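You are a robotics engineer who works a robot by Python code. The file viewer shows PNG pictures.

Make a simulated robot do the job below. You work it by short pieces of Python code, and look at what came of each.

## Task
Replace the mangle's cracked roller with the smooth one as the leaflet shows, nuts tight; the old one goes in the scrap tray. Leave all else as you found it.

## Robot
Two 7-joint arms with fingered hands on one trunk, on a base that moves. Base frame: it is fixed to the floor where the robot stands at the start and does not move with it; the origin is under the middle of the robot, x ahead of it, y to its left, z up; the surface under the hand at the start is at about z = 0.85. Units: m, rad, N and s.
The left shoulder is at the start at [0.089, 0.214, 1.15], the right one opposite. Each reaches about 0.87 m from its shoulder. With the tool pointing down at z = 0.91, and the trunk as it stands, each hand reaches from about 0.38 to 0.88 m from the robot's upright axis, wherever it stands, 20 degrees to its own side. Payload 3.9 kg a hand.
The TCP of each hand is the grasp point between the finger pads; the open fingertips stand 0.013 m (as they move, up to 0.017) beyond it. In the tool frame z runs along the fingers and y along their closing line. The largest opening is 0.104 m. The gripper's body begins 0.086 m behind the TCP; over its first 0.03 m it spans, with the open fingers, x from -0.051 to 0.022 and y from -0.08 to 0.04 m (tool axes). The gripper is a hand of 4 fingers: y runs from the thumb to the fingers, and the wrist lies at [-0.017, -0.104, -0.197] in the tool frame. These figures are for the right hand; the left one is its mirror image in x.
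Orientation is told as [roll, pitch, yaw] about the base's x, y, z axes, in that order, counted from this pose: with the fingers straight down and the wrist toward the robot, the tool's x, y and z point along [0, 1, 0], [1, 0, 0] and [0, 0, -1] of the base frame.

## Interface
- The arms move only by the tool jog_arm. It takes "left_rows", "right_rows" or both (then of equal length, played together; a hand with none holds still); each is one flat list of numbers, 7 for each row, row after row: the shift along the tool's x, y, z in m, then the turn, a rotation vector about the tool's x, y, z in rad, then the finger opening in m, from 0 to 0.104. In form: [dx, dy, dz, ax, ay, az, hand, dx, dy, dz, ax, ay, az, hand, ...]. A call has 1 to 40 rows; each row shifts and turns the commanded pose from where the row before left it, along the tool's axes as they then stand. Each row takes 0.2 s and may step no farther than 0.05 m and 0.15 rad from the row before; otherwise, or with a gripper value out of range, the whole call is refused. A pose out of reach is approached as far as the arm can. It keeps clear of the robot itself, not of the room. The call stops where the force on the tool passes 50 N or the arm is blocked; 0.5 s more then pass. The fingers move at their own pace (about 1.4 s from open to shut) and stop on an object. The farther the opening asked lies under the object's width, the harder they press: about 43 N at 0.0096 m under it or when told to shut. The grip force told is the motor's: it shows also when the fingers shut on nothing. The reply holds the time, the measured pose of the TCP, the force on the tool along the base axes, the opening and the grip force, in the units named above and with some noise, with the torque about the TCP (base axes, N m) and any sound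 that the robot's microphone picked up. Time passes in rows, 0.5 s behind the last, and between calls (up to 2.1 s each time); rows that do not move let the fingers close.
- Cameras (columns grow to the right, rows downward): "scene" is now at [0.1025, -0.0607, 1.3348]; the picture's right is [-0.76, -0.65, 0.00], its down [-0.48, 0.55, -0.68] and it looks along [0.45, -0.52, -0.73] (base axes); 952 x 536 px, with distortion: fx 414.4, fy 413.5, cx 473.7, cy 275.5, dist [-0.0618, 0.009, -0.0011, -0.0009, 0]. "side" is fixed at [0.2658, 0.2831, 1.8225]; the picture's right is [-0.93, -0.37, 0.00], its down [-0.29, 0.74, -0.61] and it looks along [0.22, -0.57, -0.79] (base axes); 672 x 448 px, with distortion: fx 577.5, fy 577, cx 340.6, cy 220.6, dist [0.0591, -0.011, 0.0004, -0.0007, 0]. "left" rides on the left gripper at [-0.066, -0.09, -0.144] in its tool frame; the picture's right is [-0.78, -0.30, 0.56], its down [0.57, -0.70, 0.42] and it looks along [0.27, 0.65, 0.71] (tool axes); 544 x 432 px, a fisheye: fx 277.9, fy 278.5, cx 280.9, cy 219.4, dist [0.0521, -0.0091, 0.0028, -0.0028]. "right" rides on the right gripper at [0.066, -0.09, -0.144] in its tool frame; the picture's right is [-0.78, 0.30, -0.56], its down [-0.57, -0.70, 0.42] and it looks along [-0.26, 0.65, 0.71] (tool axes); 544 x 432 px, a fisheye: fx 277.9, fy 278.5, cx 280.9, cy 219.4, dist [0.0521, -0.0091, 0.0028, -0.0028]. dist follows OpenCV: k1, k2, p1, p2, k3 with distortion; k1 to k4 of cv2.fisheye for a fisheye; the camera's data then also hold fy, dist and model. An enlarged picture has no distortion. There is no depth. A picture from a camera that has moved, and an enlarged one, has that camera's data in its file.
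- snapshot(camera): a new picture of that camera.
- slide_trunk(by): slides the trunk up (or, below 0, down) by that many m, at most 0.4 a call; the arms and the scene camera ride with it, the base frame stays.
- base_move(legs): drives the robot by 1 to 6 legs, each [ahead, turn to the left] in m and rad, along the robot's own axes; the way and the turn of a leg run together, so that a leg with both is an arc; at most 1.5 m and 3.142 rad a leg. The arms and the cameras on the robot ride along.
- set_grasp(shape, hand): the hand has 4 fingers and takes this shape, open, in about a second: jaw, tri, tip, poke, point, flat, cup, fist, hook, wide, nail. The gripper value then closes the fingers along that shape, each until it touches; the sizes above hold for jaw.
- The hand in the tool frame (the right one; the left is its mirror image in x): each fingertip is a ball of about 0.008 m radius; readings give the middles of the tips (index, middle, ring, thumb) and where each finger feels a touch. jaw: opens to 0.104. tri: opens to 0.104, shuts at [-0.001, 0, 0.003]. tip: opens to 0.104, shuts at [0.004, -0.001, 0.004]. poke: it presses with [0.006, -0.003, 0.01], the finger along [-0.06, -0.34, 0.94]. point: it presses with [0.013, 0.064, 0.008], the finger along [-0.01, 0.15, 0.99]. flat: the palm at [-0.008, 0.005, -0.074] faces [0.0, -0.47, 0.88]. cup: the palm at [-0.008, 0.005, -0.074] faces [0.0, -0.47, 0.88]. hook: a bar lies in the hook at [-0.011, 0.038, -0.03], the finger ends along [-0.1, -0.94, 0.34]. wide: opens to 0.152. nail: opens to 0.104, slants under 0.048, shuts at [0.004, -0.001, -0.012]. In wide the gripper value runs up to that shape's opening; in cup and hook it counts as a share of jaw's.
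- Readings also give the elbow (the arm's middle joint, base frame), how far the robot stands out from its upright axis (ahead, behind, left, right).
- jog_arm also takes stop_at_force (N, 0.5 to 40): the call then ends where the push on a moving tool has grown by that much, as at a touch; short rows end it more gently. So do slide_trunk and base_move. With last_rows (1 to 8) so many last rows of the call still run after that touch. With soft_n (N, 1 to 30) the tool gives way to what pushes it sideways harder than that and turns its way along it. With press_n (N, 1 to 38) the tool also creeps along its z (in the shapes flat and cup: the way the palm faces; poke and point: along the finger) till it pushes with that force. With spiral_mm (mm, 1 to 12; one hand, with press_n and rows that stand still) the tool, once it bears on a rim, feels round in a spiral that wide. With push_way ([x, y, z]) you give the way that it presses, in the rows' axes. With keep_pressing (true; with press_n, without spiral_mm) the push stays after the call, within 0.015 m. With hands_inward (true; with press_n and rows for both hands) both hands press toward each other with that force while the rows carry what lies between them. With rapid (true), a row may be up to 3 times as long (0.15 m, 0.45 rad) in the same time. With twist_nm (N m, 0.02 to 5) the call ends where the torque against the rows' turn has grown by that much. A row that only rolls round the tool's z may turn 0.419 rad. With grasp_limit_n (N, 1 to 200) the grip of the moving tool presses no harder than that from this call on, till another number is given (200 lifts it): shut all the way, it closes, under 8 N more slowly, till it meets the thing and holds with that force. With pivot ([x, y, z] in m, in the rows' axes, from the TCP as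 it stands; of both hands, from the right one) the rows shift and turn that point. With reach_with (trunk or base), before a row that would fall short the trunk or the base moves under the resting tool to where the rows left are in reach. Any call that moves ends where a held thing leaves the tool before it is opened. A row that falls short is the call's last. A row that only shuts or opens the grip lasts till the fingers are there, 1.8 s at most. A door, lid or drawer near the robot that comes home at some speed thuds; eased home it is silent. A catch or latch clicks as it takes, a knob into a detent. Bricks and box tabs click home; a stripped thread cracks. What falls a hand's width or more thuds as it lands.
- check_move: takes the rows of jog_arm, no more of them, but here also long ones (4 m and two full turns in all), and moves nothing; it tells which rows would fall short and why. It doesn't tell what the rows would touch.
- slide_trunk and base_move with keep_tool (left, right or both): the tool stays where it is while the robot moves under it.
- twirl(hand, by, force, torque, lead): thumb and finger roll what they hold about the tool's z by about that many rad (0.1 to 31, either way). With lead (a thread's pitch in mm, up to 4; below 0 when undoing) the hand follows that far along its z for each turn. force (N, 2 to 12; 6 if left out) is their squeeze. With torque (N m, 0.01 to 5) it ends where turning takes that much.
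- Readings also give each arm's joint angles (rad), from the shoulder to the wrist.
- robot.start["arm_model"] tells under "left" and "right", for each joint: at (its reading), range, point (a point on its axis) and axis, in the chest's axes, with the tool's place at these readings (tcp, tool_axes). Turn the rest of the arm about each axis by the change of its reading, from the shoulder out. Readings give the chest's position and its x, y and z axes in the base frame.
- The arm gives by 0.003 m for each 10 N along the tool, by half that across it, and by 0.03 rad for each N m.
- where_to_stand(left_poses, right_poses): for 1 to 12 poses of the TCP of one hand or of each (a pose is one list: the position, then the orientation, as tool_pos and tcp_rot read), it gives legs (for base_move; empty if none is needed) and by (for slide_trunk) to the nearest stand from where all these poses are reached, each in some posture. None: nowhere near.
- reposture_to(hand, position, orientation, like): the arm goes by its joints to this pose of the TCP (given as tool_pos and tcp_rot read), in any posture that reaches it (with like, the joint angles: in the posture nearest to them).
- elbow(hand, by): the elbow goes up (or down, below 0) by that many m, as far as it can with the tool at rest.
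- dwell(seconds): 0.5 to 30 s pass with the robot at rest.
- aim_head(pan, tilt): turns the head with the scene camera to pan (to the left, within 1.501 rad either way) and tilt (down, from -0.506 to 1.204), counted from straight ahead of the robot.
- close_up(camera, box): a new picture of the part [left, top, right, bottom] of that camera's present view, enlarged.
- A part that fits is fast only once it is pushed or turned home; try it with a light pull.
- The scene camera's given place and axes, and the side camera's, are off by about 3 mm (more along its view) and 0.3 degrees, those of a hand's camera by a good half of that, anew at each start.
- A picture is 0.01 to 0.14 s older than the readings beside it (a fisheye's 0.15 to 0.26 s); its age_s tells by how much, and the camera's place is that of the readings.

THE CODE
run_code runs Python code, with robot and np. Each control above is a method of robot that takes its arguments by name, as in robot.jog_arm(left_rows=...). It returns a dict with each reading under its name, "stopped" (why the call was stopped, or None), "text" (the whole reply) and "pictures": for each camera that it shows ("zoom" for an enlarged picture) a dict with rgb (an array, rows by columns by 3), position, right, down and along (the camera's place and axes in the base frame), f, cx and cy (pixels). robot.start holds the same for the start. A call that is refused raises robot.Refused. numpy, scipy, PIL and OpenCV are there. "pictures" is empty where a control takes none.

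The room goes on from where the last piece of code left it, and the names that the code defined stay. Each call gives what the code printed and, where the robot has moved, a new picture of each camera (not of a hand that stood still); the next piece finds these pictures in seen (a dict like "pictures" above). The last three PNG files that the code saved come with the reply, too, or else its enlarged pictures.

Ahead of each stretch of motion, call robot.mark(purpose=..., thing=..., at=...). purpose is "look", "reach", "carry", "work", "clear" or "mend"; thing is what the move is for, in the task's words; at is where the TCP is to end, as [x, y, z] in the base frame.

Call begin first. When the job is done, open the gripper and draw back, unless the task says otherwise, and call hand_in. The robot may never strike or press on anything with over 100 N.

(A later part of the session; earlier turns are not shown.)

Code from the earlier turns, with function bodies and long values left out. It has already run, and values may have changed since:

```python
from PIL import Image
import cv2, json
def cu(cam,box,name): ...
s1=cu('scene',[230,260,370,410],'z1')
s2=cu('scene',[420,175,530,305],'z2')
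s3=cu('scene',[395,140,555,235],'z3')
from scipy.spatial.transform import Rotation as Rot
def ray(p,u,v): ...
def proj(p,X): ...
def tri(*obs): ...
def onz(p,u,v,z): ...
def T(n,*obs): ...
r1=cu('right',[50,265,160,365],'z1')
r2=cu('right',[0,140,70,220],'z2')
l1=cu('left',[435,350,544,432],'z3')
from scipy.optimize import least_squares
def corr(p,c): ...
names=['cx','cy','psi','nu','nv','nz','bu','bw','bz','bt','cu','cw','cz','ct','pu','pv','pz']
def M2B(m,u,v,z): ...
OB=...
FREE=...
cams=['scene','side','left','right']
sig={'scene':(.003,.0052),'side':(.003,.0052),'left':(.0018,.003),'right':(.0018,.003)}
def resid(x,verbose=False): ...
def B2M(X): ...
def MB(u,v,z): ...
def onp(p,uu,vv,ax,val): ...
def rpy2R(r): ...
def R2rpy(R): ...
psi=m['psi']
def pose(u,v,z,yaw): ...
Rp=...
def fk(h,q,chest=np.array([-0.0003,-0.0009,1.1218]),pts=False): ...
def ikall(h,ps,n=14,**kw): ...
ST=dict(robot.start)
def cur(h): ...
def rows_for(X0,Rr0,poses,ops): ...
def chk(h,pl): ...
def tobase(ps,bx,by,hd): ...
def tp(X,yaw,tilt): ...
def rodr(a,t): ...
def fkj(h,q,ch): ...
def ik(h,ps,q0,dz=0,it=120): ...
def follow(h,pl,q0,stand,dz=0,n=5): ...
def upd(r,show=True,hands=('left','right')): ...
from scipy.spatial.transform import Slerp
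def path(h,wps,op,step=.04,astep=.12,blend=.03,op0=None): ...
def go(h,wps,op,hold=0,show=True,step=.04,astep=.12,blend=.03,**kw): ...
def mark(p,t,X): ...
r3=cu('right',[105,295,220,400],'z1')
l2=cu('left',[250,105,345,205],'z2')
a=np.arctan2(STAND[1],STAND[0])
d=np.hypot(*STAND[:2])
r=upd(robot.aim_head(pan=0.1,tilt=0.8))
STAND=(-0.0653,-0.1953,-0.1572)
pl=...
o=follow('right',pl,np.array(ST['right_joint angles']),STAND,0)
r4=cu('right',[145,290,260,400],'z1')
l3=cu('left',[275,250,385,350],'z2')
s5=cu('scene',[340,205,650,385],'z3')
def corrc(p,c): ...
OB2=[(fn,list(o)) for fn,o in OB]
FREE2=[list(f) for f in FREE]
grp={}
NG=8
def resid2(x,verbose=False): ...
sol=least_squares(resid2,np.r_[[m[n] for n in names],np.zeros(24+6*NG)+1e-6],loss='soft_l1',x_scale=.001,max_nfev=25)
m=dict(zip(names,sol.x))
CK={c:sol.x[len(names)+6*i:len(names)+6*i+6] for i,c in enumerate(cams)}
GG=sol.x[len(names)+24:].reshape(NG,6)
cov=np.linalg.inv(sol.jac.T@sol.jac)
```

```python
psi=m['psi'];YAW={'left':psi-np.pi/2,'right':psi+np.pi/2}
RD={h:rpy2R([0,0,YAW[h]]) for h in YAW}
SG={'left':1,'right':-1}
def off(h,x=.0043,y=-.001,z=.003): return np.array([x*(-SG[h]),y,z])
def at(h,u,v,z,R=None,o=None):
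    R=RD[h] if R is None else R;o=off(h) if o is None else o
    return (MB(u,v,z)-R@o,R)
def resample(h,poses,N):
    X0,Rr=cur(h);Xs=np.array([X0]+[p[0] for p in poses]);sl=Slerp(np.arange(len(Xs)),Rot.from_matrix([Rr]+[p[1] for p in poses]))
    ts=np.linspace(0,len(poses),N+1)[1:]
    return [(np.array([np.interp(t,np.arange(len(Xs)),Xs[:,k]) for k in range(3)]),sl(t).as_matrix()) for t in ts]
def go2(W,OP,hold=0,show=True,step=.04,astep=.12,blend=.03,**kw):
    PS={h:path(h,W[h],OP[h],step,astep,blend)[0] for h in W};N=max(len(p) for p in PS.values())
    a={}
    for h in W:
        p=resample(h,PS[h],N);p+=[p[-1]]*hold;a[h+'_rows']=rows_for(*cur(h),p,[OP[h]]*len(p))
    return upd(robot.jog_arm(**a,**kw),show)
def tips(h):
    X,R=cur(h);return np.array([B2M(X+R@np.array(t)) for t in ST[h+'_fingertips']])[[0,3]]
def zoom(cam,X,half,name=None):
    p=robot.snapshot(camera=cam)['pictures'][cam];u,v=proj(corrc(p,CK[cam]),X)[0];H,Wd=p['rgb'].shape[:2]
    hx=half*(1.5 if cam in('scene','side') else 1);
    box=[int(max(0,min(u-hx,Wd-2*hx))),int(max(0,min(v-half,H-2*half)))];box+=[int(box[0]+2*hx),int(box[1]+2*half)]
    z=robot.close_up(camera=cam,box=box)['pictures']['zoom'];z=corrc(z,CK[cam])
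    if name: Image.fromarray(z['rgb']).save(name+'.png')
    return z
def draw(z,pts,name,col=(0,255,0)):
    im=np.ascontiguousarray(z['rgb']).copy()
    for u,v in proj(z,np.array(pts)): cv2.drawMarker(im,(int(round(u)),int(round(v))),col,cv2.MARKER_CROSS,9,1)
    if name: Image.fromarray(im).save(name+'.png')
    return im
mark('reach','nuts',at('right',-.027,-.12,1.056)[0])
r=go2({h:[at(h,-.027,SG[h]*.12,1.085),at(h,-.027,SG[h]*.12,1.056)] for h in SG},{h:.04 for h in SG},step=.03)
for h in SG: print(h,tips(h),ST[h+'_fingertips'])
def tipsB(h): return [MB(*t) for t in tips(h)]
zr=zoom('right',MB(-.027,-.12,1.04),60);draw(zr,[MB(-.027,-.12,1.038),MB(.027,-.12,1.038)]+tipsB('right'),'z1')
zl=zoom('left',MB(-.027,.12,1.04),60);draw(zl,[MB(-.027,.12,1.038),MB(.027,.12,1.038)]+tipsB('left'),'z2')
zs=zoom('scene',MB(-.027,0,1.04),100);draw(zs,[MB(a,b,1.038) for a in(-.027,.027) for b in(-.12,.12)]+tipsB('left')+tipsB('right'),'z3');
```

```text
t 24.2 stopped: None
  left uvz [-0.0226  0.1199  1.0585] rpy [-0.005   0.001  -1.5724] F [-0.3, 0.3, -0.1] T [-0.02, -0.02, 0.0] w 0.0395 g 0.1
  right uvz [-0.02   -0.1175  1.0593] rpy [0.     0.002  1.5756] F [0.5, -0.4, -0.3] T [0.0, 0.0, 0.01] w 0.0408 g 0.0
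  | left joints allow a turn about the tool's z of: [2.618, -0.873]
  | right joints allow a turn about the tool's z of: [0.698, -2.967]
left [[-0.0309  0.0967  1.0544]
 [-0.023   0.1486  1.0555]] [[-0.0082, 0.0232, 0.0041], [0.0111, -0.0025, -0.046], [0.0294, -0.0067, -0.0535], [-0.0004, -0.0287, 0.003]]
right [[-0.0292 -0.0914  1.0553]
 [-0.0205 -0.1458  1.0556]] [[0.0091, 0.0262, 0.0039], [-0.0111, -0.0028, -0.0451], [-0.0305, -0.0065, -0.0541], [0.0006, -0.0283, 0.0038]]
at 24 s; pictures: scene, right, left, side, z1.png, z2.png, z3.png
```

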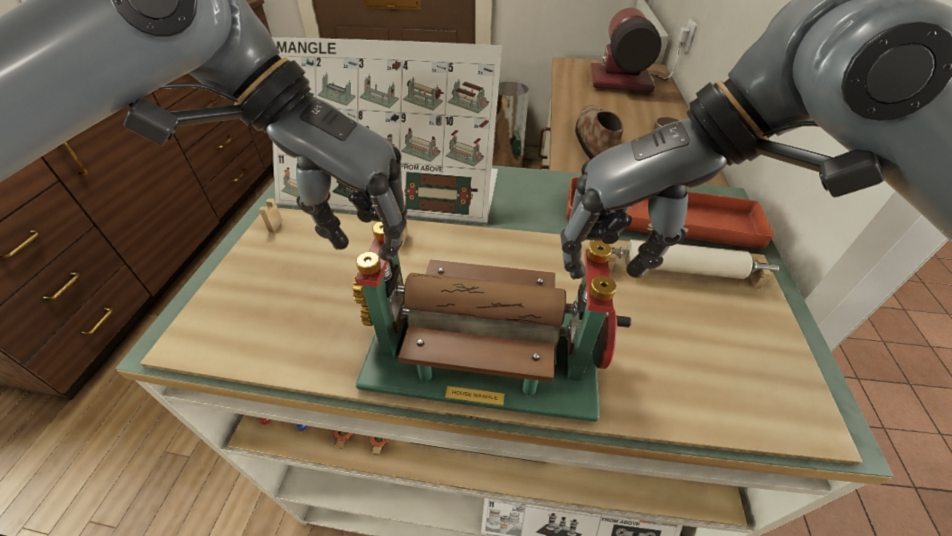

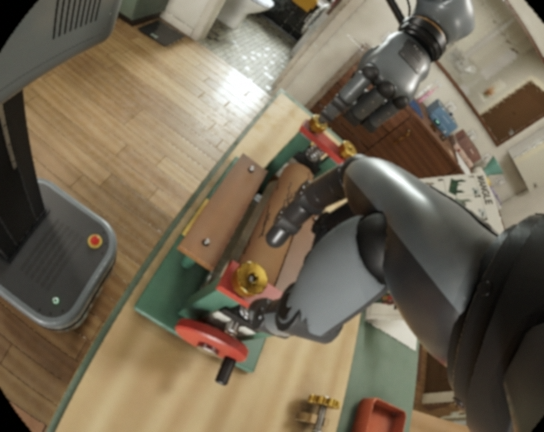

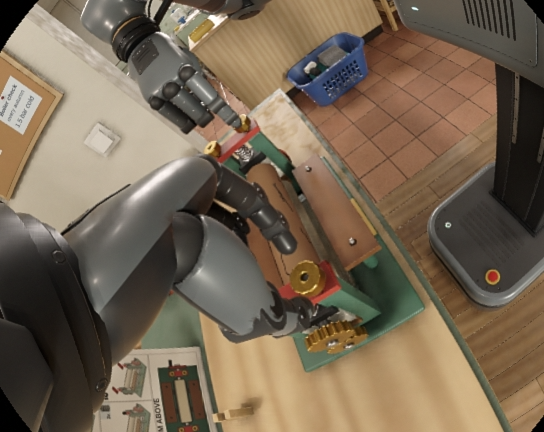

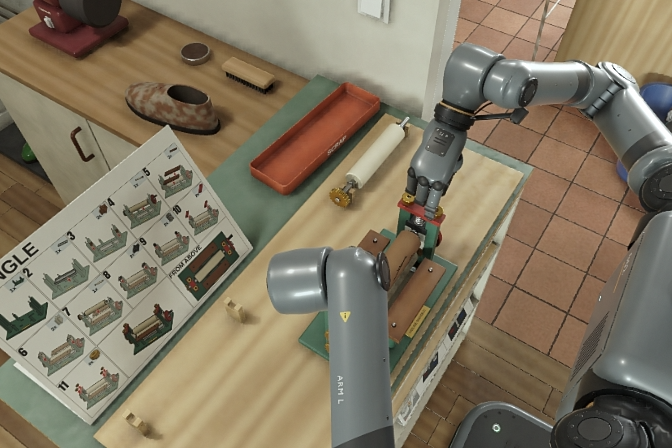

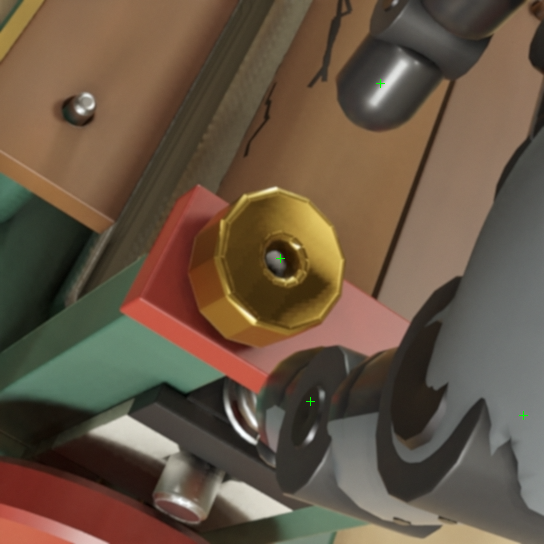

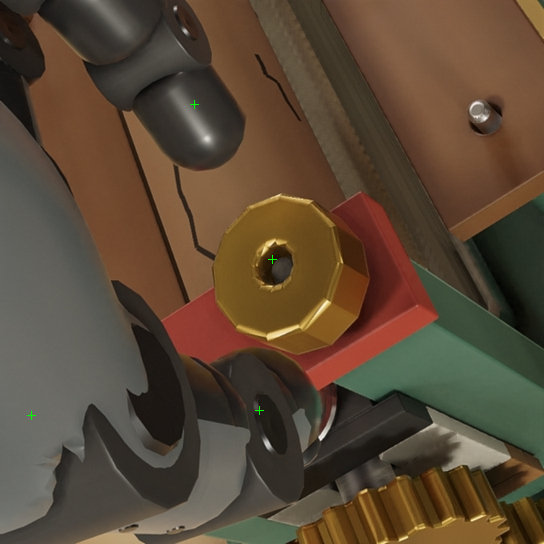

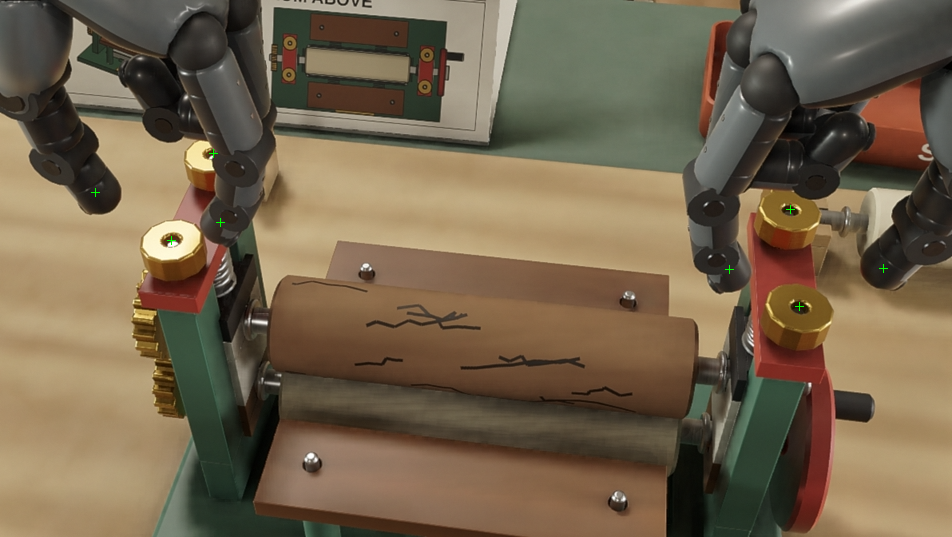

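```python
def read(n=3):
    acc={}
    for i in range(n):
        r=robot.snapshot(camera='side')
        for h in SG:
            for k in('_tool_pos','_tcp_rot','_wrist_force','_wrist_torque'):
                if h+k in r: acc.setdefault(h+k,[]).append(r[h+k])
    for k,v in r.items():
        if k!='pictures': ST[k]=v
    for k,v in acc.items(): ST[k]=np.mean(v,0)
    return acc
acc=read()
print(acc)
for h in SG: print(h,B2M(cur(h)[0]),B2M(at(h,-.027,SG[h]*.12,1.056)[0]))
```

```text
{}
left [-0.0226  0.1199  1.0585] [-0.0227  0.119   1.059 ]
right [-0.02   -0.1175  1.0593] [-0.0227 -0.119   1.059 ]
at 24 s; pictures: none, as the robot has not moved
```

```python
def camR(p): return np.stack([np.array(p[k],float) for k in('right','down','along')],1)
CAMT={}
for h in SG:
    Ts=[];Rs=[]
    for st,p in [(robot.start,robot.start['pictures'][h]),(r,r['pictures'].get(h))]:
        if p is None: continue
        R=rpy2R(st[h+'_tcp_rot']);Ts.append(R.T@(np.array(p['position'])-st[h+'_tool_pos']));Rs.append(R.T@camR(p))
    print(h,Ts,[Rot.from_matrix(a).as_rotvec() for a in Rs])
    CAMT[h]=(np.mean(Ts,0),Rot.from_matrix(Rs).mean().as_matrix())
for h in SG:
    for i in range(3):
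        p=robot.snapshot(camera=h)['pictures'][h];R=camR(p)@CAMT[h][1].T;X=np.array(p['position'])-R@CAMT[h][0]
        print(h,B2M(X),R2rpy(R)-[0,0,YAW[h]])
```

```text
left [array([-0.066 , -0.0914, -0.143 ])] [array([-0.6276, -0.8209, -2.4389])]
right [array([ 0.0648, -0.0907, -0.1441])] [array([-0.6273,  0.8209,  2.4414])]
left [-0.0221  0.1197  1.0584] [-0.0021  0.0028  0.001 ]
left [-0.0221  0.1197  1.0584] [-0.0021  0.0028  0.001 ]
left [-0.0221  0.1197  1.0584] [-0.0021  0.0028  0.001 ]
right [-0.0208 -0.1179  1.06  ] [-0.0026  0.0011  0.0038]
right [-0.0208 -0.1179  1.06  ] [-0.0026  0.0011  0.0038]
right [-0.0208 -0.1179  1.06  ] [-0.0026  0.0011  0.0038]
at 24 s; pictures: none, as the robot has not moved
```

```python
ST['right_tool_pos']=MB(-.0204,-.1177,1.0596)
mark('reach','nuts',at('right',-.027,-.12,1.032)[0])
r=go2({h:[at(h,-.027,SG[h]*.12,1.0325)] for h in SG},{h:.036 for h in SG},step=.012,stop_at_force=5)
for h in SG: print(h,tips(h))
zs0=zoom('scene',MB(-.027,-.12,1.035),36,'z1')
mark('work','nut',cur('right')[0])
r=upd(robot.twirl(hand='right',by=-4*np.pi,force=8,lead=-1.0),hands=('right',))
print(tips('right'))
zs1=zoom('scene',MB(-.027,-.12,1.035),36,'z2')
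zr=zoom('right',MB(-.027,-.12,1.035),50,'z3')
```

```text
t 25.7 stopped: None
  left uvz [-0.0247  0.1196  1.0354] rpy [ 0.004   0.003  -1.5694] F [-0.2, -0.8, -0.1] T [-0.03, -0.01, 0.02] w 0.0363 g 0.1
  right uvz [-0.0259 -0.1201  1.0331] rpy [0.001  0.001  1.5666] F [-0.5, 0.2, -0.5] T [0.01, -0.02, -0.01] w 0.0382 g 0.2
  | left joints allow a turn about the tool's z of: [2.618, -0.698]
  | right joints allow a turn about the tool's z of: [0.524, -2.967]
left [[-0.0342  0.0945  1.0311]
 [-0.0253  0.1467  1.0319]]
right [[-0.0342 -0.0949  1.0289]
 [-0.0262 -0.147   1.03  ]]
t 88.8 stopped: None
  right uvz [-0.026  -0.1186  1.0379] rpy [-0.022  -0.011  -2.0954] F [-0.1, 0.2, 0.2] T [-0.01, 0.02, 0.02] w 0.027 g 0.3
  | left_mean force: [-0.12, -0.13, -0.03]
  | right_mean force: [-0.09, -0.31, 0.02]
  | fingers rolled: -7.854
  | strokes: 7
[[-0.0296 -0.142   1.0332]
 [-0.0143 -0.0983  1.0354]]
at 89 s; pictures: scene, right, left, side, z1.png, z2.png, z3.png
```

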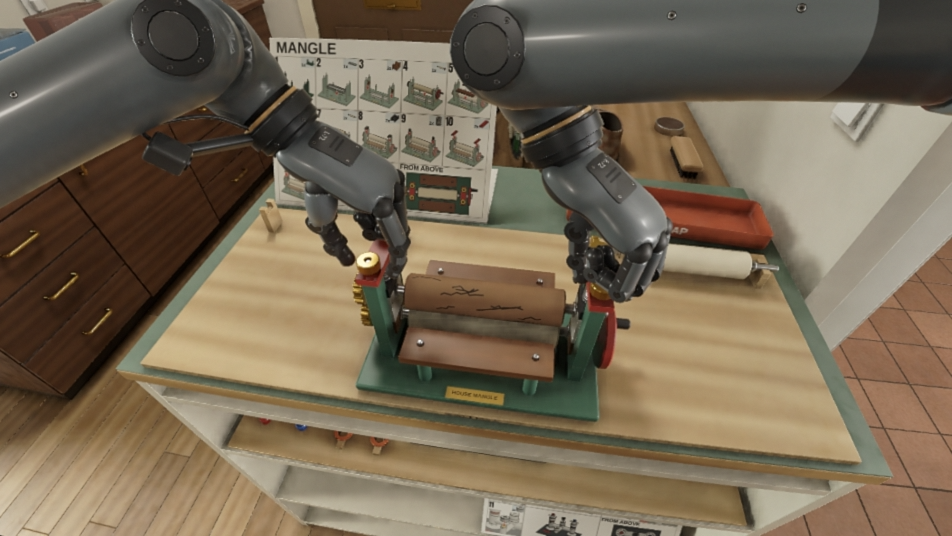

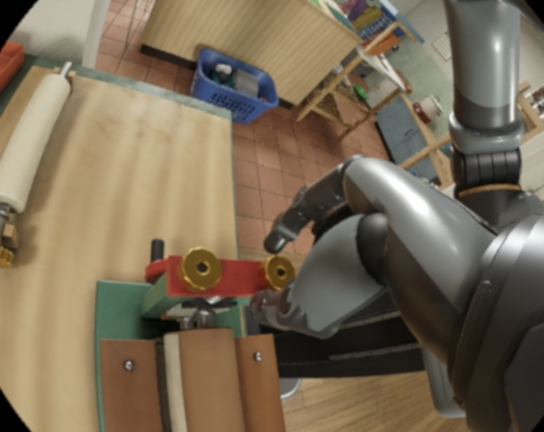

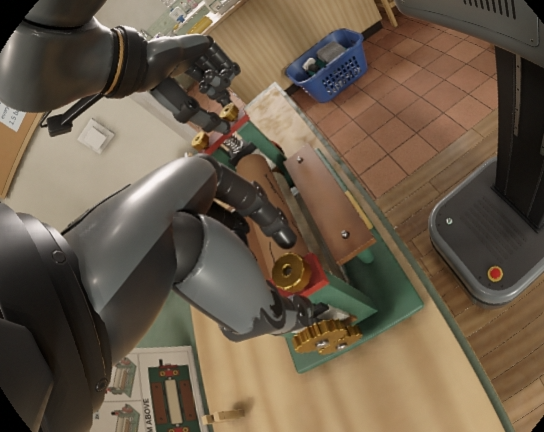

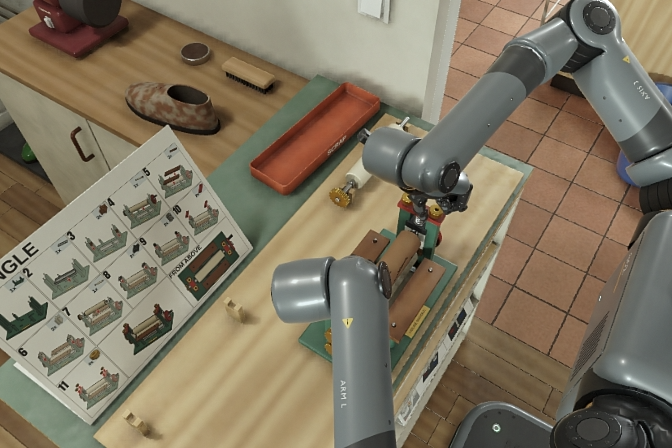

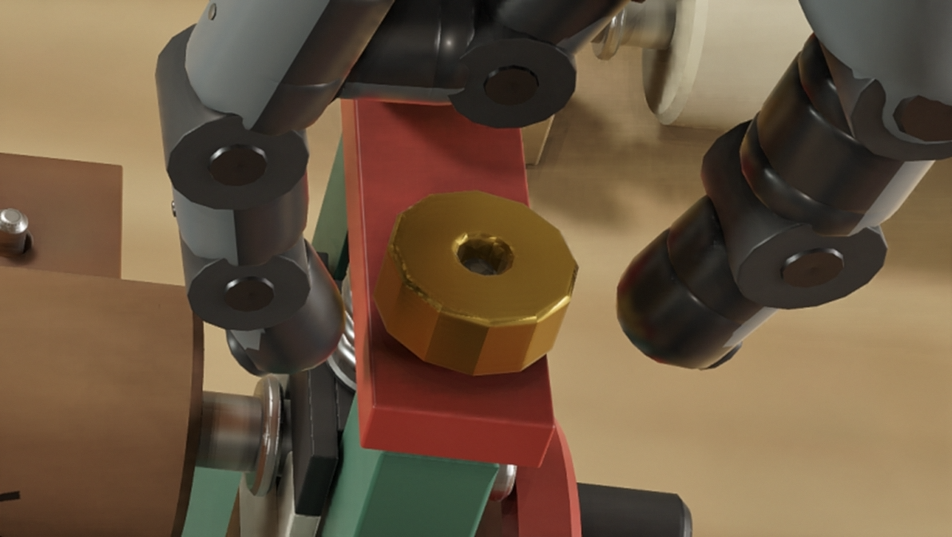

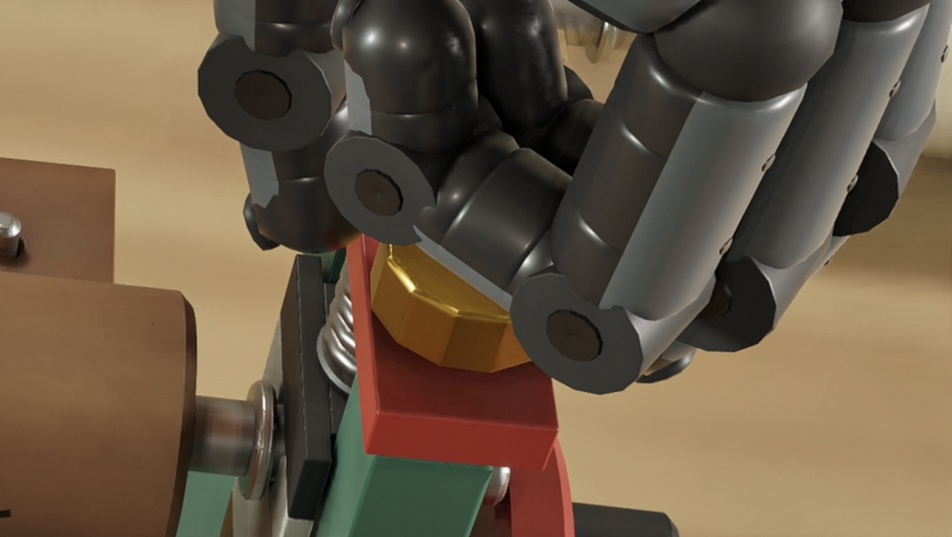

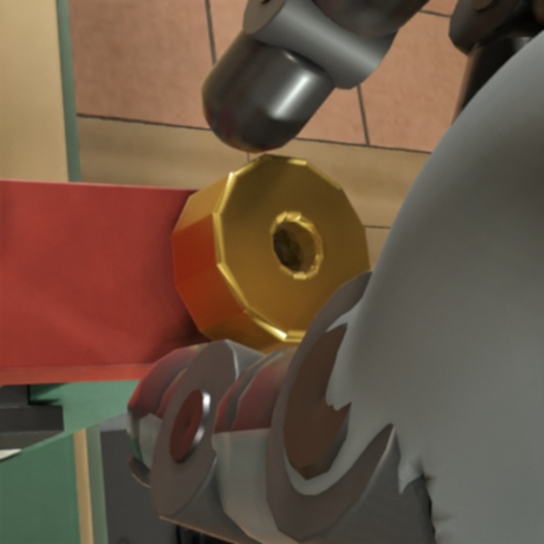

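```python
print(r['text'])
def model_pts():
    pts=[MB(a,b,m['nz']) for a in(-.027,.027) for b in(-.12,.12)]
    pts+=[MB(a,b,m['pz']) for a in(-.0579,.0579) for b in(-.0651,.0651)]
    pts+=[MB(-m['bu'],s*.12+w,m['bz']) for s in(-1,1) for w in(-.0117,.0117)]
    return pts
zs=zoom('scene',MB(-.027,0,.99),100);draw(zs,model_pts(),'z1')
zr=zoom('right',MB(.01,-.11,1.02),90);draw(zr,model_pts(),'z2')
zl=zoom('left',MB(-.03,.1,1.02),70);draw(zl,model_pts(),'z3');
```

```text
time: 88.8
left_tool_pos: [0.3892, -0.1198, 1.0355]
left_tcp_rot: [0.004, 0.003, -1.781]
left_wrist_force: [0.5, -0.2, -0.3]
left_mean force: [-0.12, -0.13, -0.03]
left_wrist_torque: [0.0, -0.01, 0.0]
left_gripper_width: 0.0363
left_grasp_force: 0.0
left_shape: tip
left_fingertips: [[-0.0095, 0.0251, 0.0042], [0.0111, -0.0025, -0.046], [0.0294, -0.0067, -0.0535], [-0.0006, -0.0271, 0.0036]]
left_joint angles: [0.953, 1.454, -0.527, 2.196, 2.196, -1.306, -0.62]
left_elbow: [0.2174, 0.2479, 1.1598]
right_tool_pos: [0.3379, -0.3523, 1.0379]
right_tcp_rot: [-0.022, -0.011, -2.307]
right_wrist_force: [-0.1, 0.2, 0.2]
right_mean force: [-0.09, -0.31, 0.02]
right_wrist_torque: [-0.01, 0.02, 0.02]
right_gripper_width: 0.027
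right_grasp_force: 0.3
right_shape: tip
right_fingertips: [[0.0087, 0.022, 0.0048], [-0.0112, -0.0047, -0.0458], [-0.0305, -0.0065, -0.0541], [0.0, -0.0235, 0.0022]]
right_joint angles: [1.979, 0.874, -1.511, 1.925, 2.33, -2.012, -2.71]
right_elbow: [0.2068, -0.5528, 1.2892]
trunk travel left (down, up): [-0.577, 0.363]
robot x, y, heading: [-0.0658, -0.1972, -0.161]
stands out: [0.561, 0.235, 0.553, 0.374]
chest position: [-0.0644, -0.1957, 1.1248]
chest axes: [[0.9875, -0.1575, -0.0002], [0.1575, 0.9875, -0.0001], [0.0002, 0.0001, 1.0]]
head pan, tilt: [0.099, 0.798]
fingers rolled: -7.854
strokes: 7
at 89 s; pictures: z1.png, z2.png, z3.png
```

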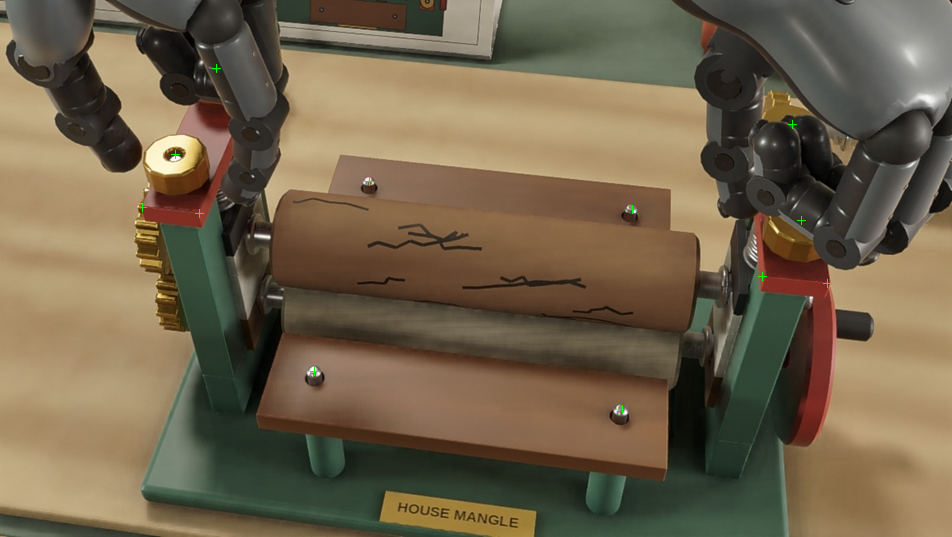

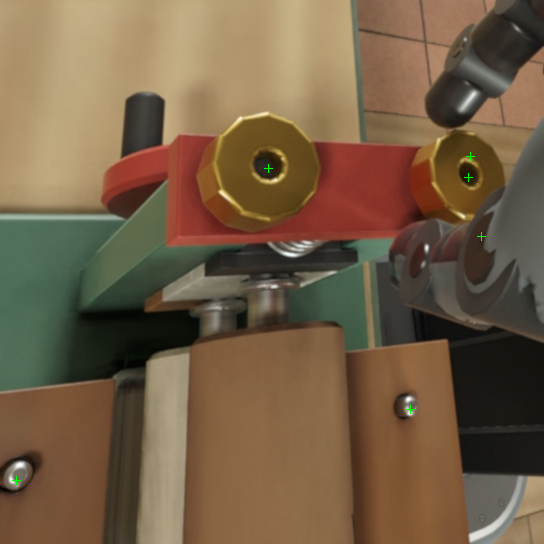

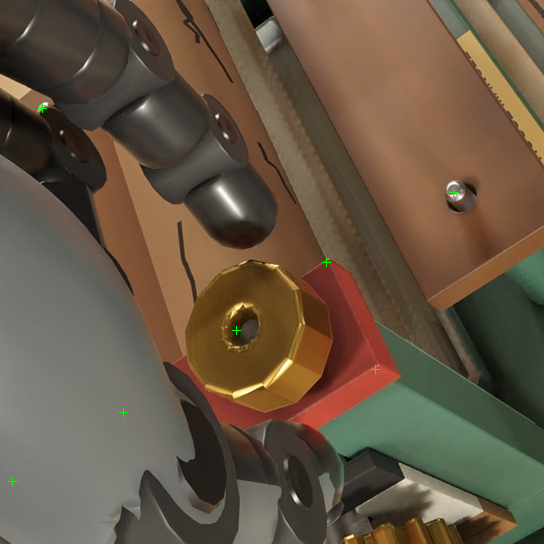

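```python
CMD={h:(np.array(ST[h+'_tool_pos'],float),rpy2R(ST[h+'_tcp_rot'])) for h in SG}
def meas(h): return np.array(ST[h+'_tool_pos'],float),rpy2R(ST[h+'_tcp_rot'])
def cur(h): return CMD[h]
def sync(h,a):
    X,R=CMD[h];Xm,Rm=meas(h)
    CMD[h]=(X+a*(Xm-X),Rot.from_rotvec(a*Rot.from_matrix(Rm@R.T).as_rotvec()).as_matrix()@R)
def run(PS,OPS,alpha=.4,show=True,**kw):
    a={h+'_rows':rows_for(*cur(h),PS[h],OPS[h]) for h in PS}
    r=upd(robot.jog_arm(**a,**kw),False)
    for h in PS:
        CMD[h]=PS[h][-1];err=B2M(meas(h)[0])-B2M(CMD[h][0])
        if show: print(h,'err mm',np.round(err*1000,1))
        sync(h,1 if (r['stopped'] or kw.get('press_n') or kw.get('soft_n')) else alpha)
    upd(r,show,tuple(PS));return r
def go(h,wps,op,hold=0,step=.04,astep=.12,blend=.03,**kw):
    poses,_=path(h,wps,op,step,astep,blend);poses+=[poses[-1]]*hold
    return run({h:poses},{h:[op]*len(poses)},**kw)
def go2(W,OP,hold=0,step=.04,astep=.12,blend=.03,**kw):
    PS={h:path(h,W[h],OP[h],step,astep,blend)[0] for h in W};N=max(len(p) for p in PS.values())
    for h in W: PS[h]=resample(h,PS[h],N);PS[h]+=[PS[h][-1]]*hold
    return run(PS,{h:[OP[h]]*len(PS[h]) for h in W},**kw)
def tips(h):
    X,R=meas(h);return np.array([B2M(X+R@np.array(t)) for t in ST[h+'_fingertips']])[[0,3]]
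def RY(y): return rpy2R([0,0,psi+y])
def ease(N):
    w=np.ones(N);
    if N>3: w[0]=w[-1]=.5
    return np.cumsum(w)/w.sum()
def arc(h,A,B,y0,y1,N,R0_=None):
    """pinch centre from A to B (uvz) while yaw goes y0->y1"""
    out=[];A=np.array(A,float);B=np.array(B,float)
    for t in ease(N):
        R=RY(y0+(y1-y0)*t)
        if R0_ is not None: R=Rot.from_rotvec((1-t)*Rot.from_matrix(R0_@RY(y0).T).as_rotvec()).as_matrix()@R
        out.append(at(h,*(A+(B-A)*t),R=R))
    return out
def pc(h):
    X,R=cur(h);return B2M(X+R@off(h))
yR=ST['right_tcp_rot'][2]-psi+2*np.pi
CMD['right']=(CMD['right'][0],rpy2R([-.011,-.005,ST['right_tcp_rot'][2]]))
N=23
PR=[cur('right')]+arc('right',pc('right'),(-.027,-.12,1.0355),yR,1.2,N,cur('right')[1])
print(pc('right'),pc('left'))
X,R=cur('left')
for y in(-3.0,-3.6,-3.9):
    print(y,robot.check_move(left_rows=rows_for(X,R,arc('left',pc('left'),(-.027,.12,1.034),-np.pi/2,y,12),[.03]*12))['text'].split('\n')[0])
print(robot.check_move(right_rows=rows_for(*cur('right'),PR,[.03]*len(PR)))['text'])
```

```text
[-0.0218 -0.1199  1.0348] [-0.029   0.1205  1.0325]
-3.0 every row is in reach
-3.6 left hand would fall short: row 11, 12 (row 11: the arm would meet the other arm; short by 0.001 m and 0.105 rad; another posture of the arm reaches the last pose; with reach_with the robot looks for a place from which the rows are in reach)
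-3.9 left hand would fall short: row 10, 11, 12 (row 10: the arm would meet the other arm; short by 0.001 m and 0.157 rad; the last pose is in reach with the trunk moved by -0.1 m; with reach_with the robot looks for a place from which the rows are in reach)
every row is in reach
right fingertips at the last pose, as now bent (base frame): [[0.346, -0.332, 1.033], [0.349, -0.365, 1.084], [0.363, -0.378, 1.092], [0.329, -0.375, 1.035]]
at 89 s; pictures: scene, side
```

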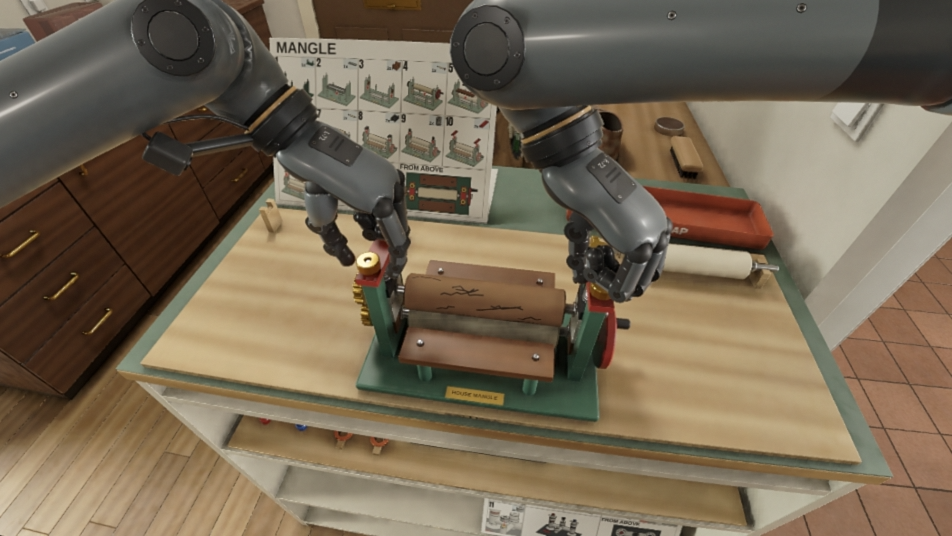

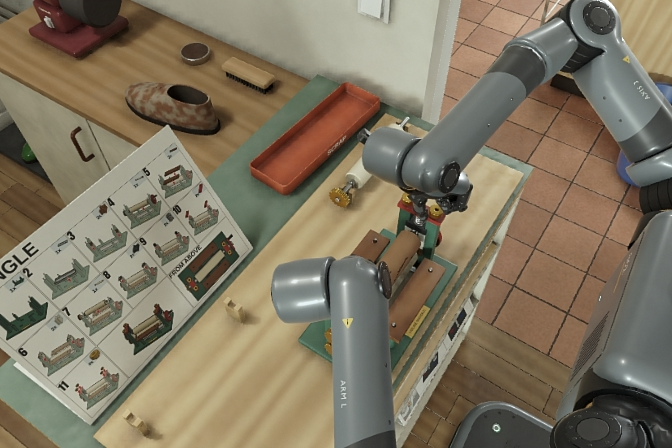

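```python
mark('work','nut',at('left',-.027,.12,1.0335)[0])
p=at('left',-.027,.12,1.033)
r=run({'left':[p,p]},{'left':[.036,0.0]},grasp_limit_n=14,alpha=0)
print(tips('left'),r['text'].count('touch'))
y=-np.pi/2
for dy in(.05,.05,.07,.1):
    P_=arc('left',(-.027,.12,1.033),(-.027,.12,1.033),y,y+dy,2);y+=dy
    r=run({'left':P_},{'left':[0]*2},alpha=0)
print(r['text'])
zl=zoom('left',MB(-.027,.12,1.035),50,'z1')
```

```text
left err mm [ 1.3 -2.1  0.6]
t 90.5 stopped: None
  left uvz [-0.0214  0.1169  1.0366] rpy [ 0.004   0.003  -1.5694] F [-1.6, -1.5, -0.9] T [0.0, -0.01, 0.03] w 0.021 g 14.2
  | left_touch: [[-0.0074, 0.0098, 0.0032], -, -, [-0.0009, -0.0135, 0.0012]]
  | left joints allow a turn about the tool's z of: [1.745, -0.873]
[[-0.0296  0.1028  1.0322]
 [-0.0201  0.1376  1.0344]] 1
left err mm [ 1.  -1.9  0.4]
t 91.2 stopped: None
  left uvz [-0.0217  0.1174  1.0364] rpy [ 0.005   0.002  -1.5234] F [-0.1, -1.2, -0.7] T [-0.04, 0.0, -0.01] w 0.021 g 14.0
  | left_touch: [[-0.0066, 0.0101, 0.0039], -, -, [-0.0001, -0.0127, 0.001]]
  | left joints allow a turn about the tool's z of: [1.745, -0.698]
left err mm [ 2.2 -0.9  0.1]
t 92.0 stopped: None
  left uvz [-0.0204  0.1185  1.0361] rpy [ 0.002   0.     -1.4754] F [-1.5, -0.5, 2.7] T [0.02, 0.04, 0.01] w 0.0213 g 13.9
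  | left_touch: [[-0.0071, 0.0102, 0.0039], -, -, [-0.0002, -0.0144, 0.0025]]
  | left joints allow a turn about the tool's z of: [1.92, -0.698]
left err mm [ 2.6 -1.1  0.5]
t 92.9 stopped: None
  left uvz [-0.02    0.1186  1.0365] rpy [ 0.002  -0.001  -1.4024] F [2.4, 0.0, 2.0] T [0.04, -0.02, -0.02] w 0.0201 g 10.4
  | left_touch: [[-0.0066, 0.0092, 0.004], -, -, [-0.0021, -0.0151, 0.0019]]
  | left joints allow a turn about the tool's z of: [1.92, -0.698]
left err mm [ 1.6 -0.9 -0.9]
t 93.6 stopped: None
  left uvz [-0.021   0.1192  1.0351] rpy [ 0.001   0.     -1.3084] F [4.3, -1.3, 0.7] T [0.0, -0.04, -0.05] w 0.0204 g 13.8
  | left_touch: [[-0.0069, 0.0085, 0.0038], -, -, [-0.0005, -0.0136, 0.0022]]
  | left joints allow a turn about the tool's z of: [2.094, -0.524]
time: 93.6
left_tool_pos: [0.3928, -0.1208, 1.0351]
left_tcp_rot: [0.001, 0.0, -1.52]
left_wrist_force: [4.3, -1.3, 0.7]
left_wrist_torque: [0.0, -0.04, -0.05]
left_gripper_width: 0.0204
left_grasp_force: 13.8
left_shape: tip
left_fingertips: [[-0.0082, 0.014, 0.0042], [0.0109, -0.0023, -0.058], [0.0297, -0.0043, -0.0647], [0.0013, -0.0191, 0.0017]]
left_touch: [[-0.0069, 0.0085, 0.0038], -, -, [-0.0005, -0.0136, 0.0022]]
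left_joint angles: [0.922, 1.56, -0.518, 2.293, 2.112, -1.154, -0.372]
left_elbow: [0.1934, 0.2604, 1.1739]
right_tool_pos: [0.3384, -0.3528, 1.0376]
right_tcp_rot: [-0.022, -0.011, -2.307]
right_wrist_force: [0.4, 0.1, -0.4]
right_wrist_torque: [0.01, -0.02, -0.01]
right_gripper_width: 0.027
right_grasp_force: 0.0
right_shape: tip
right_fingertips: [[0.0087, 0.022, 0.0048], [-0.0112, -0.0047, -0.0458], [-0.0305, -0.0065, -0.0541], [0.0, -0.0235, 0.0022]]
right_joint angles: [1.979, 0.874, -1.511, 1.925, 2.33, -2.012, -2.71]
right_elbow: [0.2068, -0.5528, 1.2892]
left joints allow a turn about the tool's z of: [2.094, -0.524]
trunk travel left (down, up): [-0.577, 0.363]
robot x, y, heading: [-0.0658, -0.1973, -0.161]
stands out: [0.561, 0.235, 0.558, 0.375]
chest position: [-0.0645, -0.196, 1.1243]
chest axes: [[0.9875, -0.1577, -0.0008], [0.1577, 0.9875, 0.0002], [0.0007, -0.0004, 1.0]]
head pan, tilt: [0.099, 0.798]
at 94 s; pictures: scene, left, side, z1.png
```

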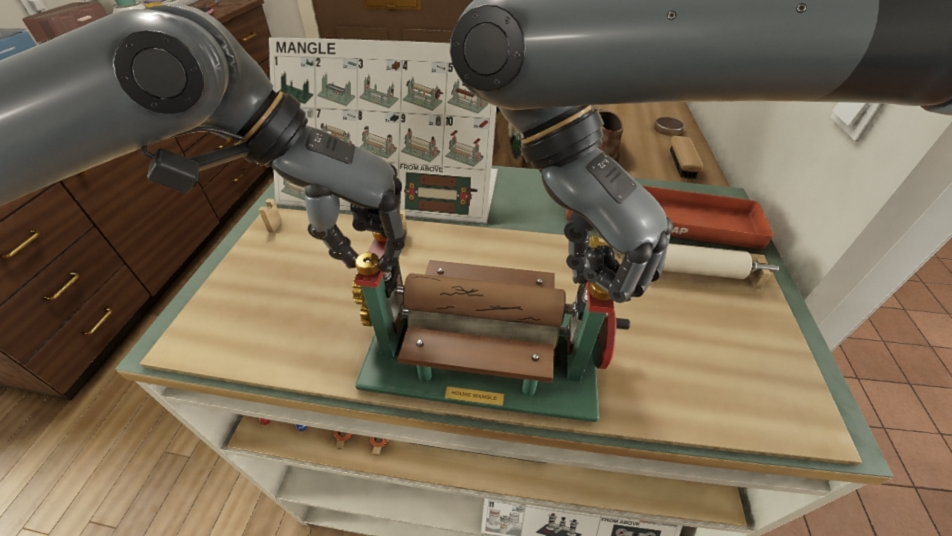

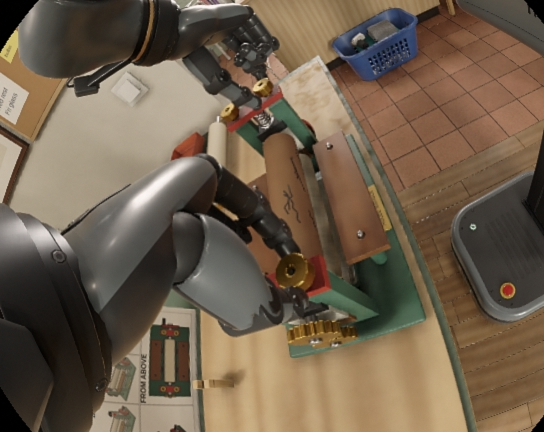

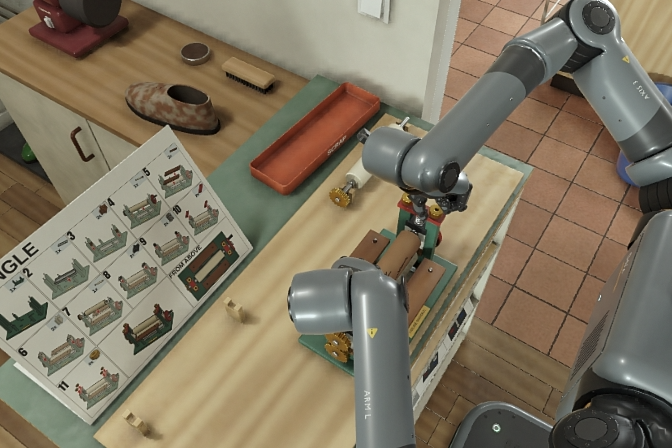

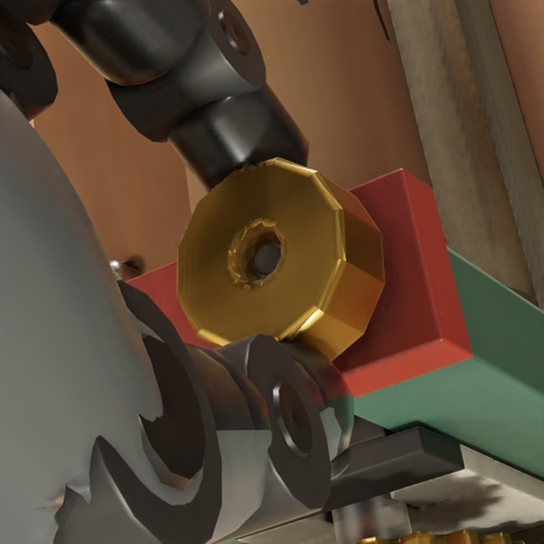

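```python
OFF={'left':np.array([-.0037,-.0022,.003]),'right':np.array([.0043,-.0012,.003])}
def off(h): return OFF[h]
NUT={'left':np.array([-.0258,.12]),'right':np.array([-.027,-.12])}
ZG={'left':1.0335,'right':1.0355};TURN={'left':.26,'right':7.85};PITCH=.00125
YR={'left':(-3.4,-.9),'right':(1.2,3.7)}
def yaw_of(h):
    y=R2rpy(cur(h)[1])[2]-psi;c=np.mean(YR[h]);return (y-c+np.pi)%(2*np.pi)-np.pi+c
y=yaw_of('left')
P_=arc('left',pc('left'),(*NUT['left'],ZG['left']),y,-.9,3);TURN['left']+=-.9-y
r=run({'left':P_},{'left':[0]*3},alpha=0)
def windback(hs,end,N=11,op=.032,**kw):
    PS={};OPS={}
    for h in hs:
        c=(*NUT[h],ZG[h]);y=yaw_of(h);p0=at(h,*c,R=cur(h)[1])
        PS[h]=[cur(h),p0]+arc(h,c,c,y,YR[h][end],N,cur(h)[1]);OPS[h]=[op]*len(PS[h])
    return run(PS,OPS,rapid=True,**kw)
r=windback(['left','right'],0,N=13)
for h in SG: print(h,pc(h),tips(h).mean(0),ST[h+'_joint angles'])
zr=zoom('right',MB(-.027,-.12,1.035),50);draw(zr,[MB(-.027,-.12,1.038+k*.002) for k in range(4)],'z1')
zl=zoom('left',MB(-.027,.12,1.035),50);draw(zl,[MB(-.027,.12,1.038+k*.002) for k in range(4)],'z2');
```

```text
left err mm [2.5 2.  0.2]
t 94.6 stopped: None
  left uvz [-0.019   0.1225  1.0367] rpy [ 0.004   0.004  -0.8984] F [2.1, 1.2, -0.5] T [0.01, 0.01, -0.02] w 0.0204 g 13.7
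  | left_touch: [[-0.008, 0.008, 0.0045], -, -, [-0.0003, -0.0151, 0.0026]]
  | left joints allow a turn about the tool's z of: [2.443, -0.175]
left err mm [ 2.  -0.3  1.7]
right err mm [1.  0.1 1.1]
t 99.1 stopped: None
  left uvz [-0.0268  0.1167  1.0382] rpy [0.002  0.002  2.8796] F [-0.4, -0.1, 0.5] T [0.0, 0.04, 0.03] w 0.0344 g 0.0
  right uvz [-0.0216 -0.1203  1.0396] rpy [0.007  0.003  1.2026] F [-0.2, 0.8, 0.8] T [-0.02, 0.01, 0.02] w 0.0306 g 0.0
  | left joints allow a turn about the tool's z of: [0.873, -2.443]
  | right joints allow a turn about the tool's z of: [0.175, -3.316]
left [-0.025   0.1199  1.0342] [-0.0249  0.1207  1.0348] [1.747, 1.07, -1.34, 1.85, 2.44, -2.009, -2.183]
right [-0.0266 -0.12    1.036 ] [-0.0264 -0.1194  1.036 ] [2.206, 1.621, -1.866, 2.445, 2.094, -0.75, -0.058]
at 99 s; pictures: scene, right, left, side, z1.png, z2.png
```

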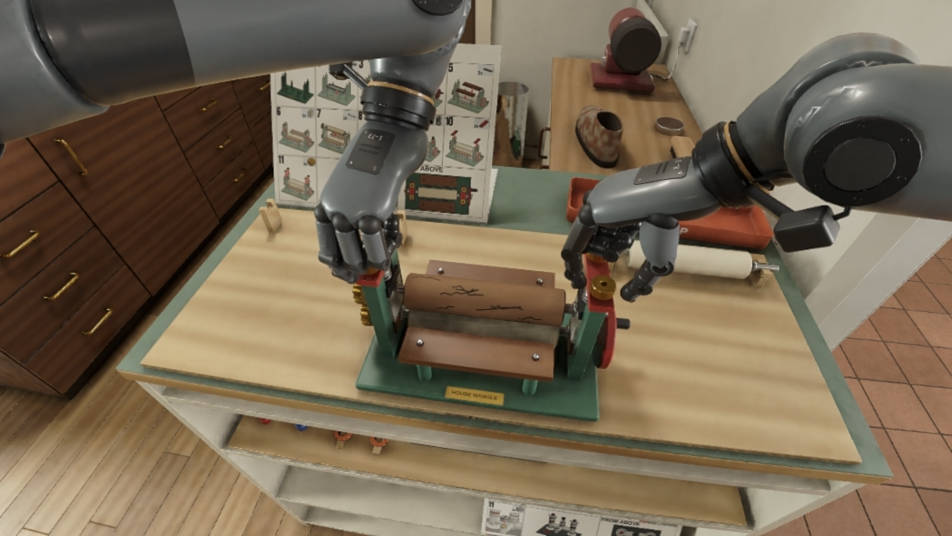

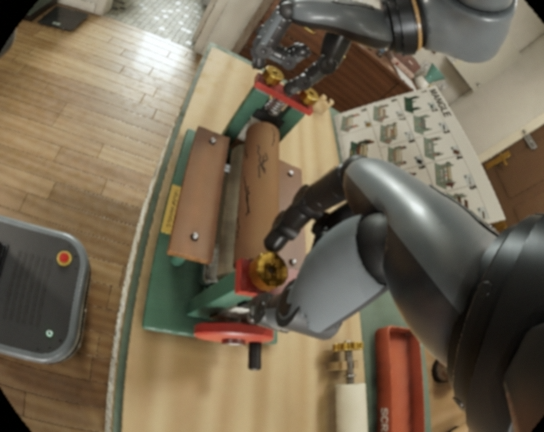

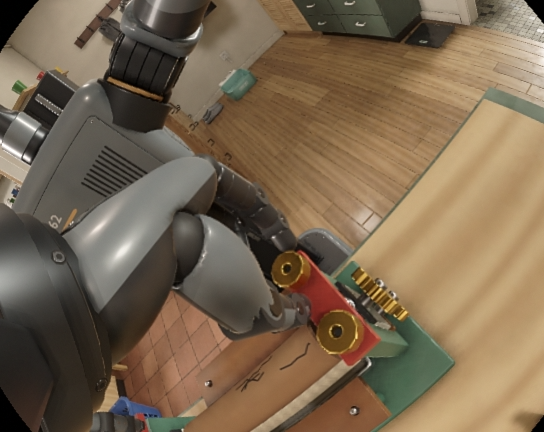

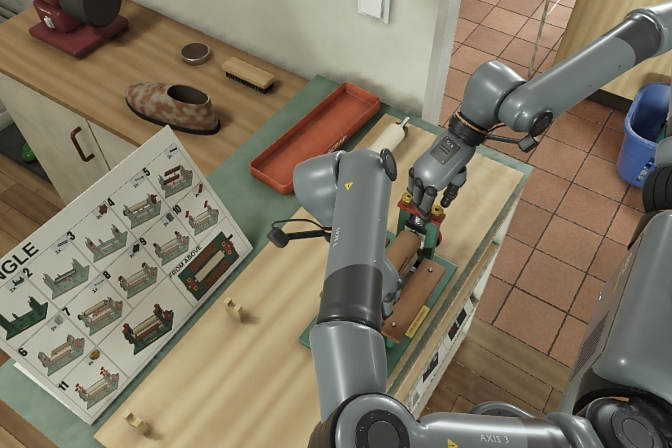

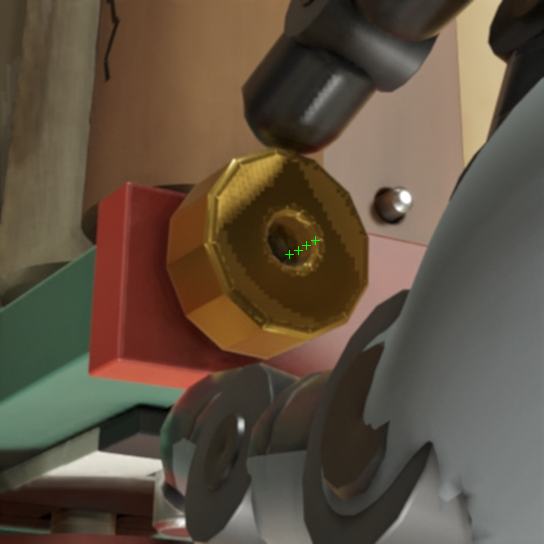

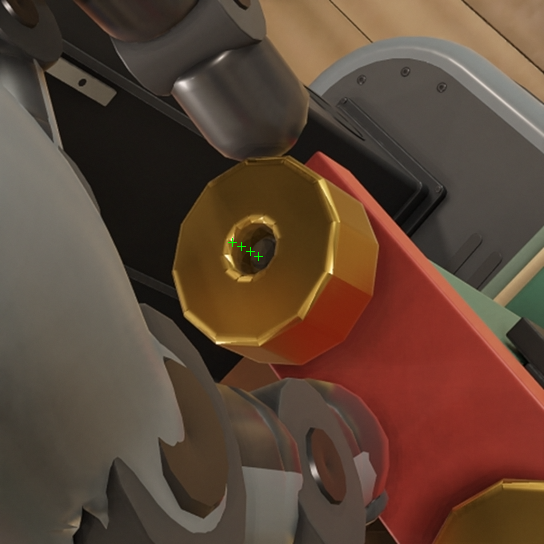

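```python
NUT['right']=np.array([-.0268,-.1195])
def stroke(hs,end,N=13,pull=.0015,g=10,**kw):
    PS={};OPS={}
    for h in hs:
        y=yaw_of(h);dy=YR[h][end]-y;c=np.array((*NUT[h],ZG[h]));ZG[h]+=PITCH*dy/(2*np.pi);TURN[h]+=dy
        c1=np.array((*NUT[h],ZG[h]))
        PS[h]=[cur(h)]+arc(h,c,c1,y,YR[h][end],N,cur(h)[1])
        if pull:
            e=at(h,*(c1+[0,0,pull]),R=PS[h][-1][1]);PS[h]+=[e,e,e]
        OPS[h]=[0]*len(PS[h])
    kw.setdefault('alpha',0)
    return run(PS,OPS,rapid=True,grasp_limit_n=g,**kw)
def brief(r,hs=('left','right')):
    for h in hs:
        X,R=meas(h);print(h,'turns %.2f'%(TURN[h]/2/np.pi),'pc',B2M(X+R@off(h)),'F',r.get(h+'_mean force',r[h+'_wrist_force']),'Tz',r[h+'_wrist_torque'][2],'w',r[h+'_gripper_width'],'g',r[h+'_grasp_force'],r['stopped'] or '')
r=stroke(['left','right'],1)
brief(r)
zr=zoom('right',MB(-.027,-.12,1.035),50);draw(zr,[MB(-.027,-.12,1.038+k*.002) for k in range(4)],'z1')
zl=zoom('left',MB(-.027,.12,1.035),50);draw(zl,[MB(-.027,.12,1.038+k*.002) for k in range(4)],'z2');
```

```text
left err mm [ 2.1  2.2 -1.8]
right err mm [-1.2 -0.1 -1.9]
t 104.4 stopped: None
  left uvz [-0.0195  0.1227  1.0367] rpy [ 0.002   0.     -0.8974] F [1.4, 5.9, -0.1] T [0.02, 0.0, -0.06] w 0.0236 g 10.2
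  right uvz [-0.0313 -0.1166  1.0386] rpy [-0.003  -0.008  -2.5774] F [0.2, 0.5, -2.1] T [-0.02, 0.01, -0.03] w 0.0178 g 4.3
  | left_mean force: [2.5, 5.93, 0.29]
  | left_touch: [[-0.0076, 0.0092, 0.003], -, -, [-0.0024, -0.0143, 0.0025]]
  | right_mean force: [-0.32, -0.6, -0.25]
  | right_touch: [[0.0075, 0.0099, 0.0034], -, -, [0.0016, -0.014, 0.0025]]
  | left joints allow a turn about the tool's z of: [2.618, 0.0]
  | right joints allow a turn about the tool's z of: [2.618, -0.873]
left turns 0.50 pc [-0.0237  0.1222  1.0337] F [2.5, 5.93, 0.29] Tz -0.06 w 0.0236 g 10.2 
right turns 1.65 pc [-0.028  -0.1196  1.0356] F [-0.32, -0.6, -0.25] Tz -0.03 w 0.0178 g 4.3
at 104 s; pictures: scene, right, left, side, z1.png, z2.png
```

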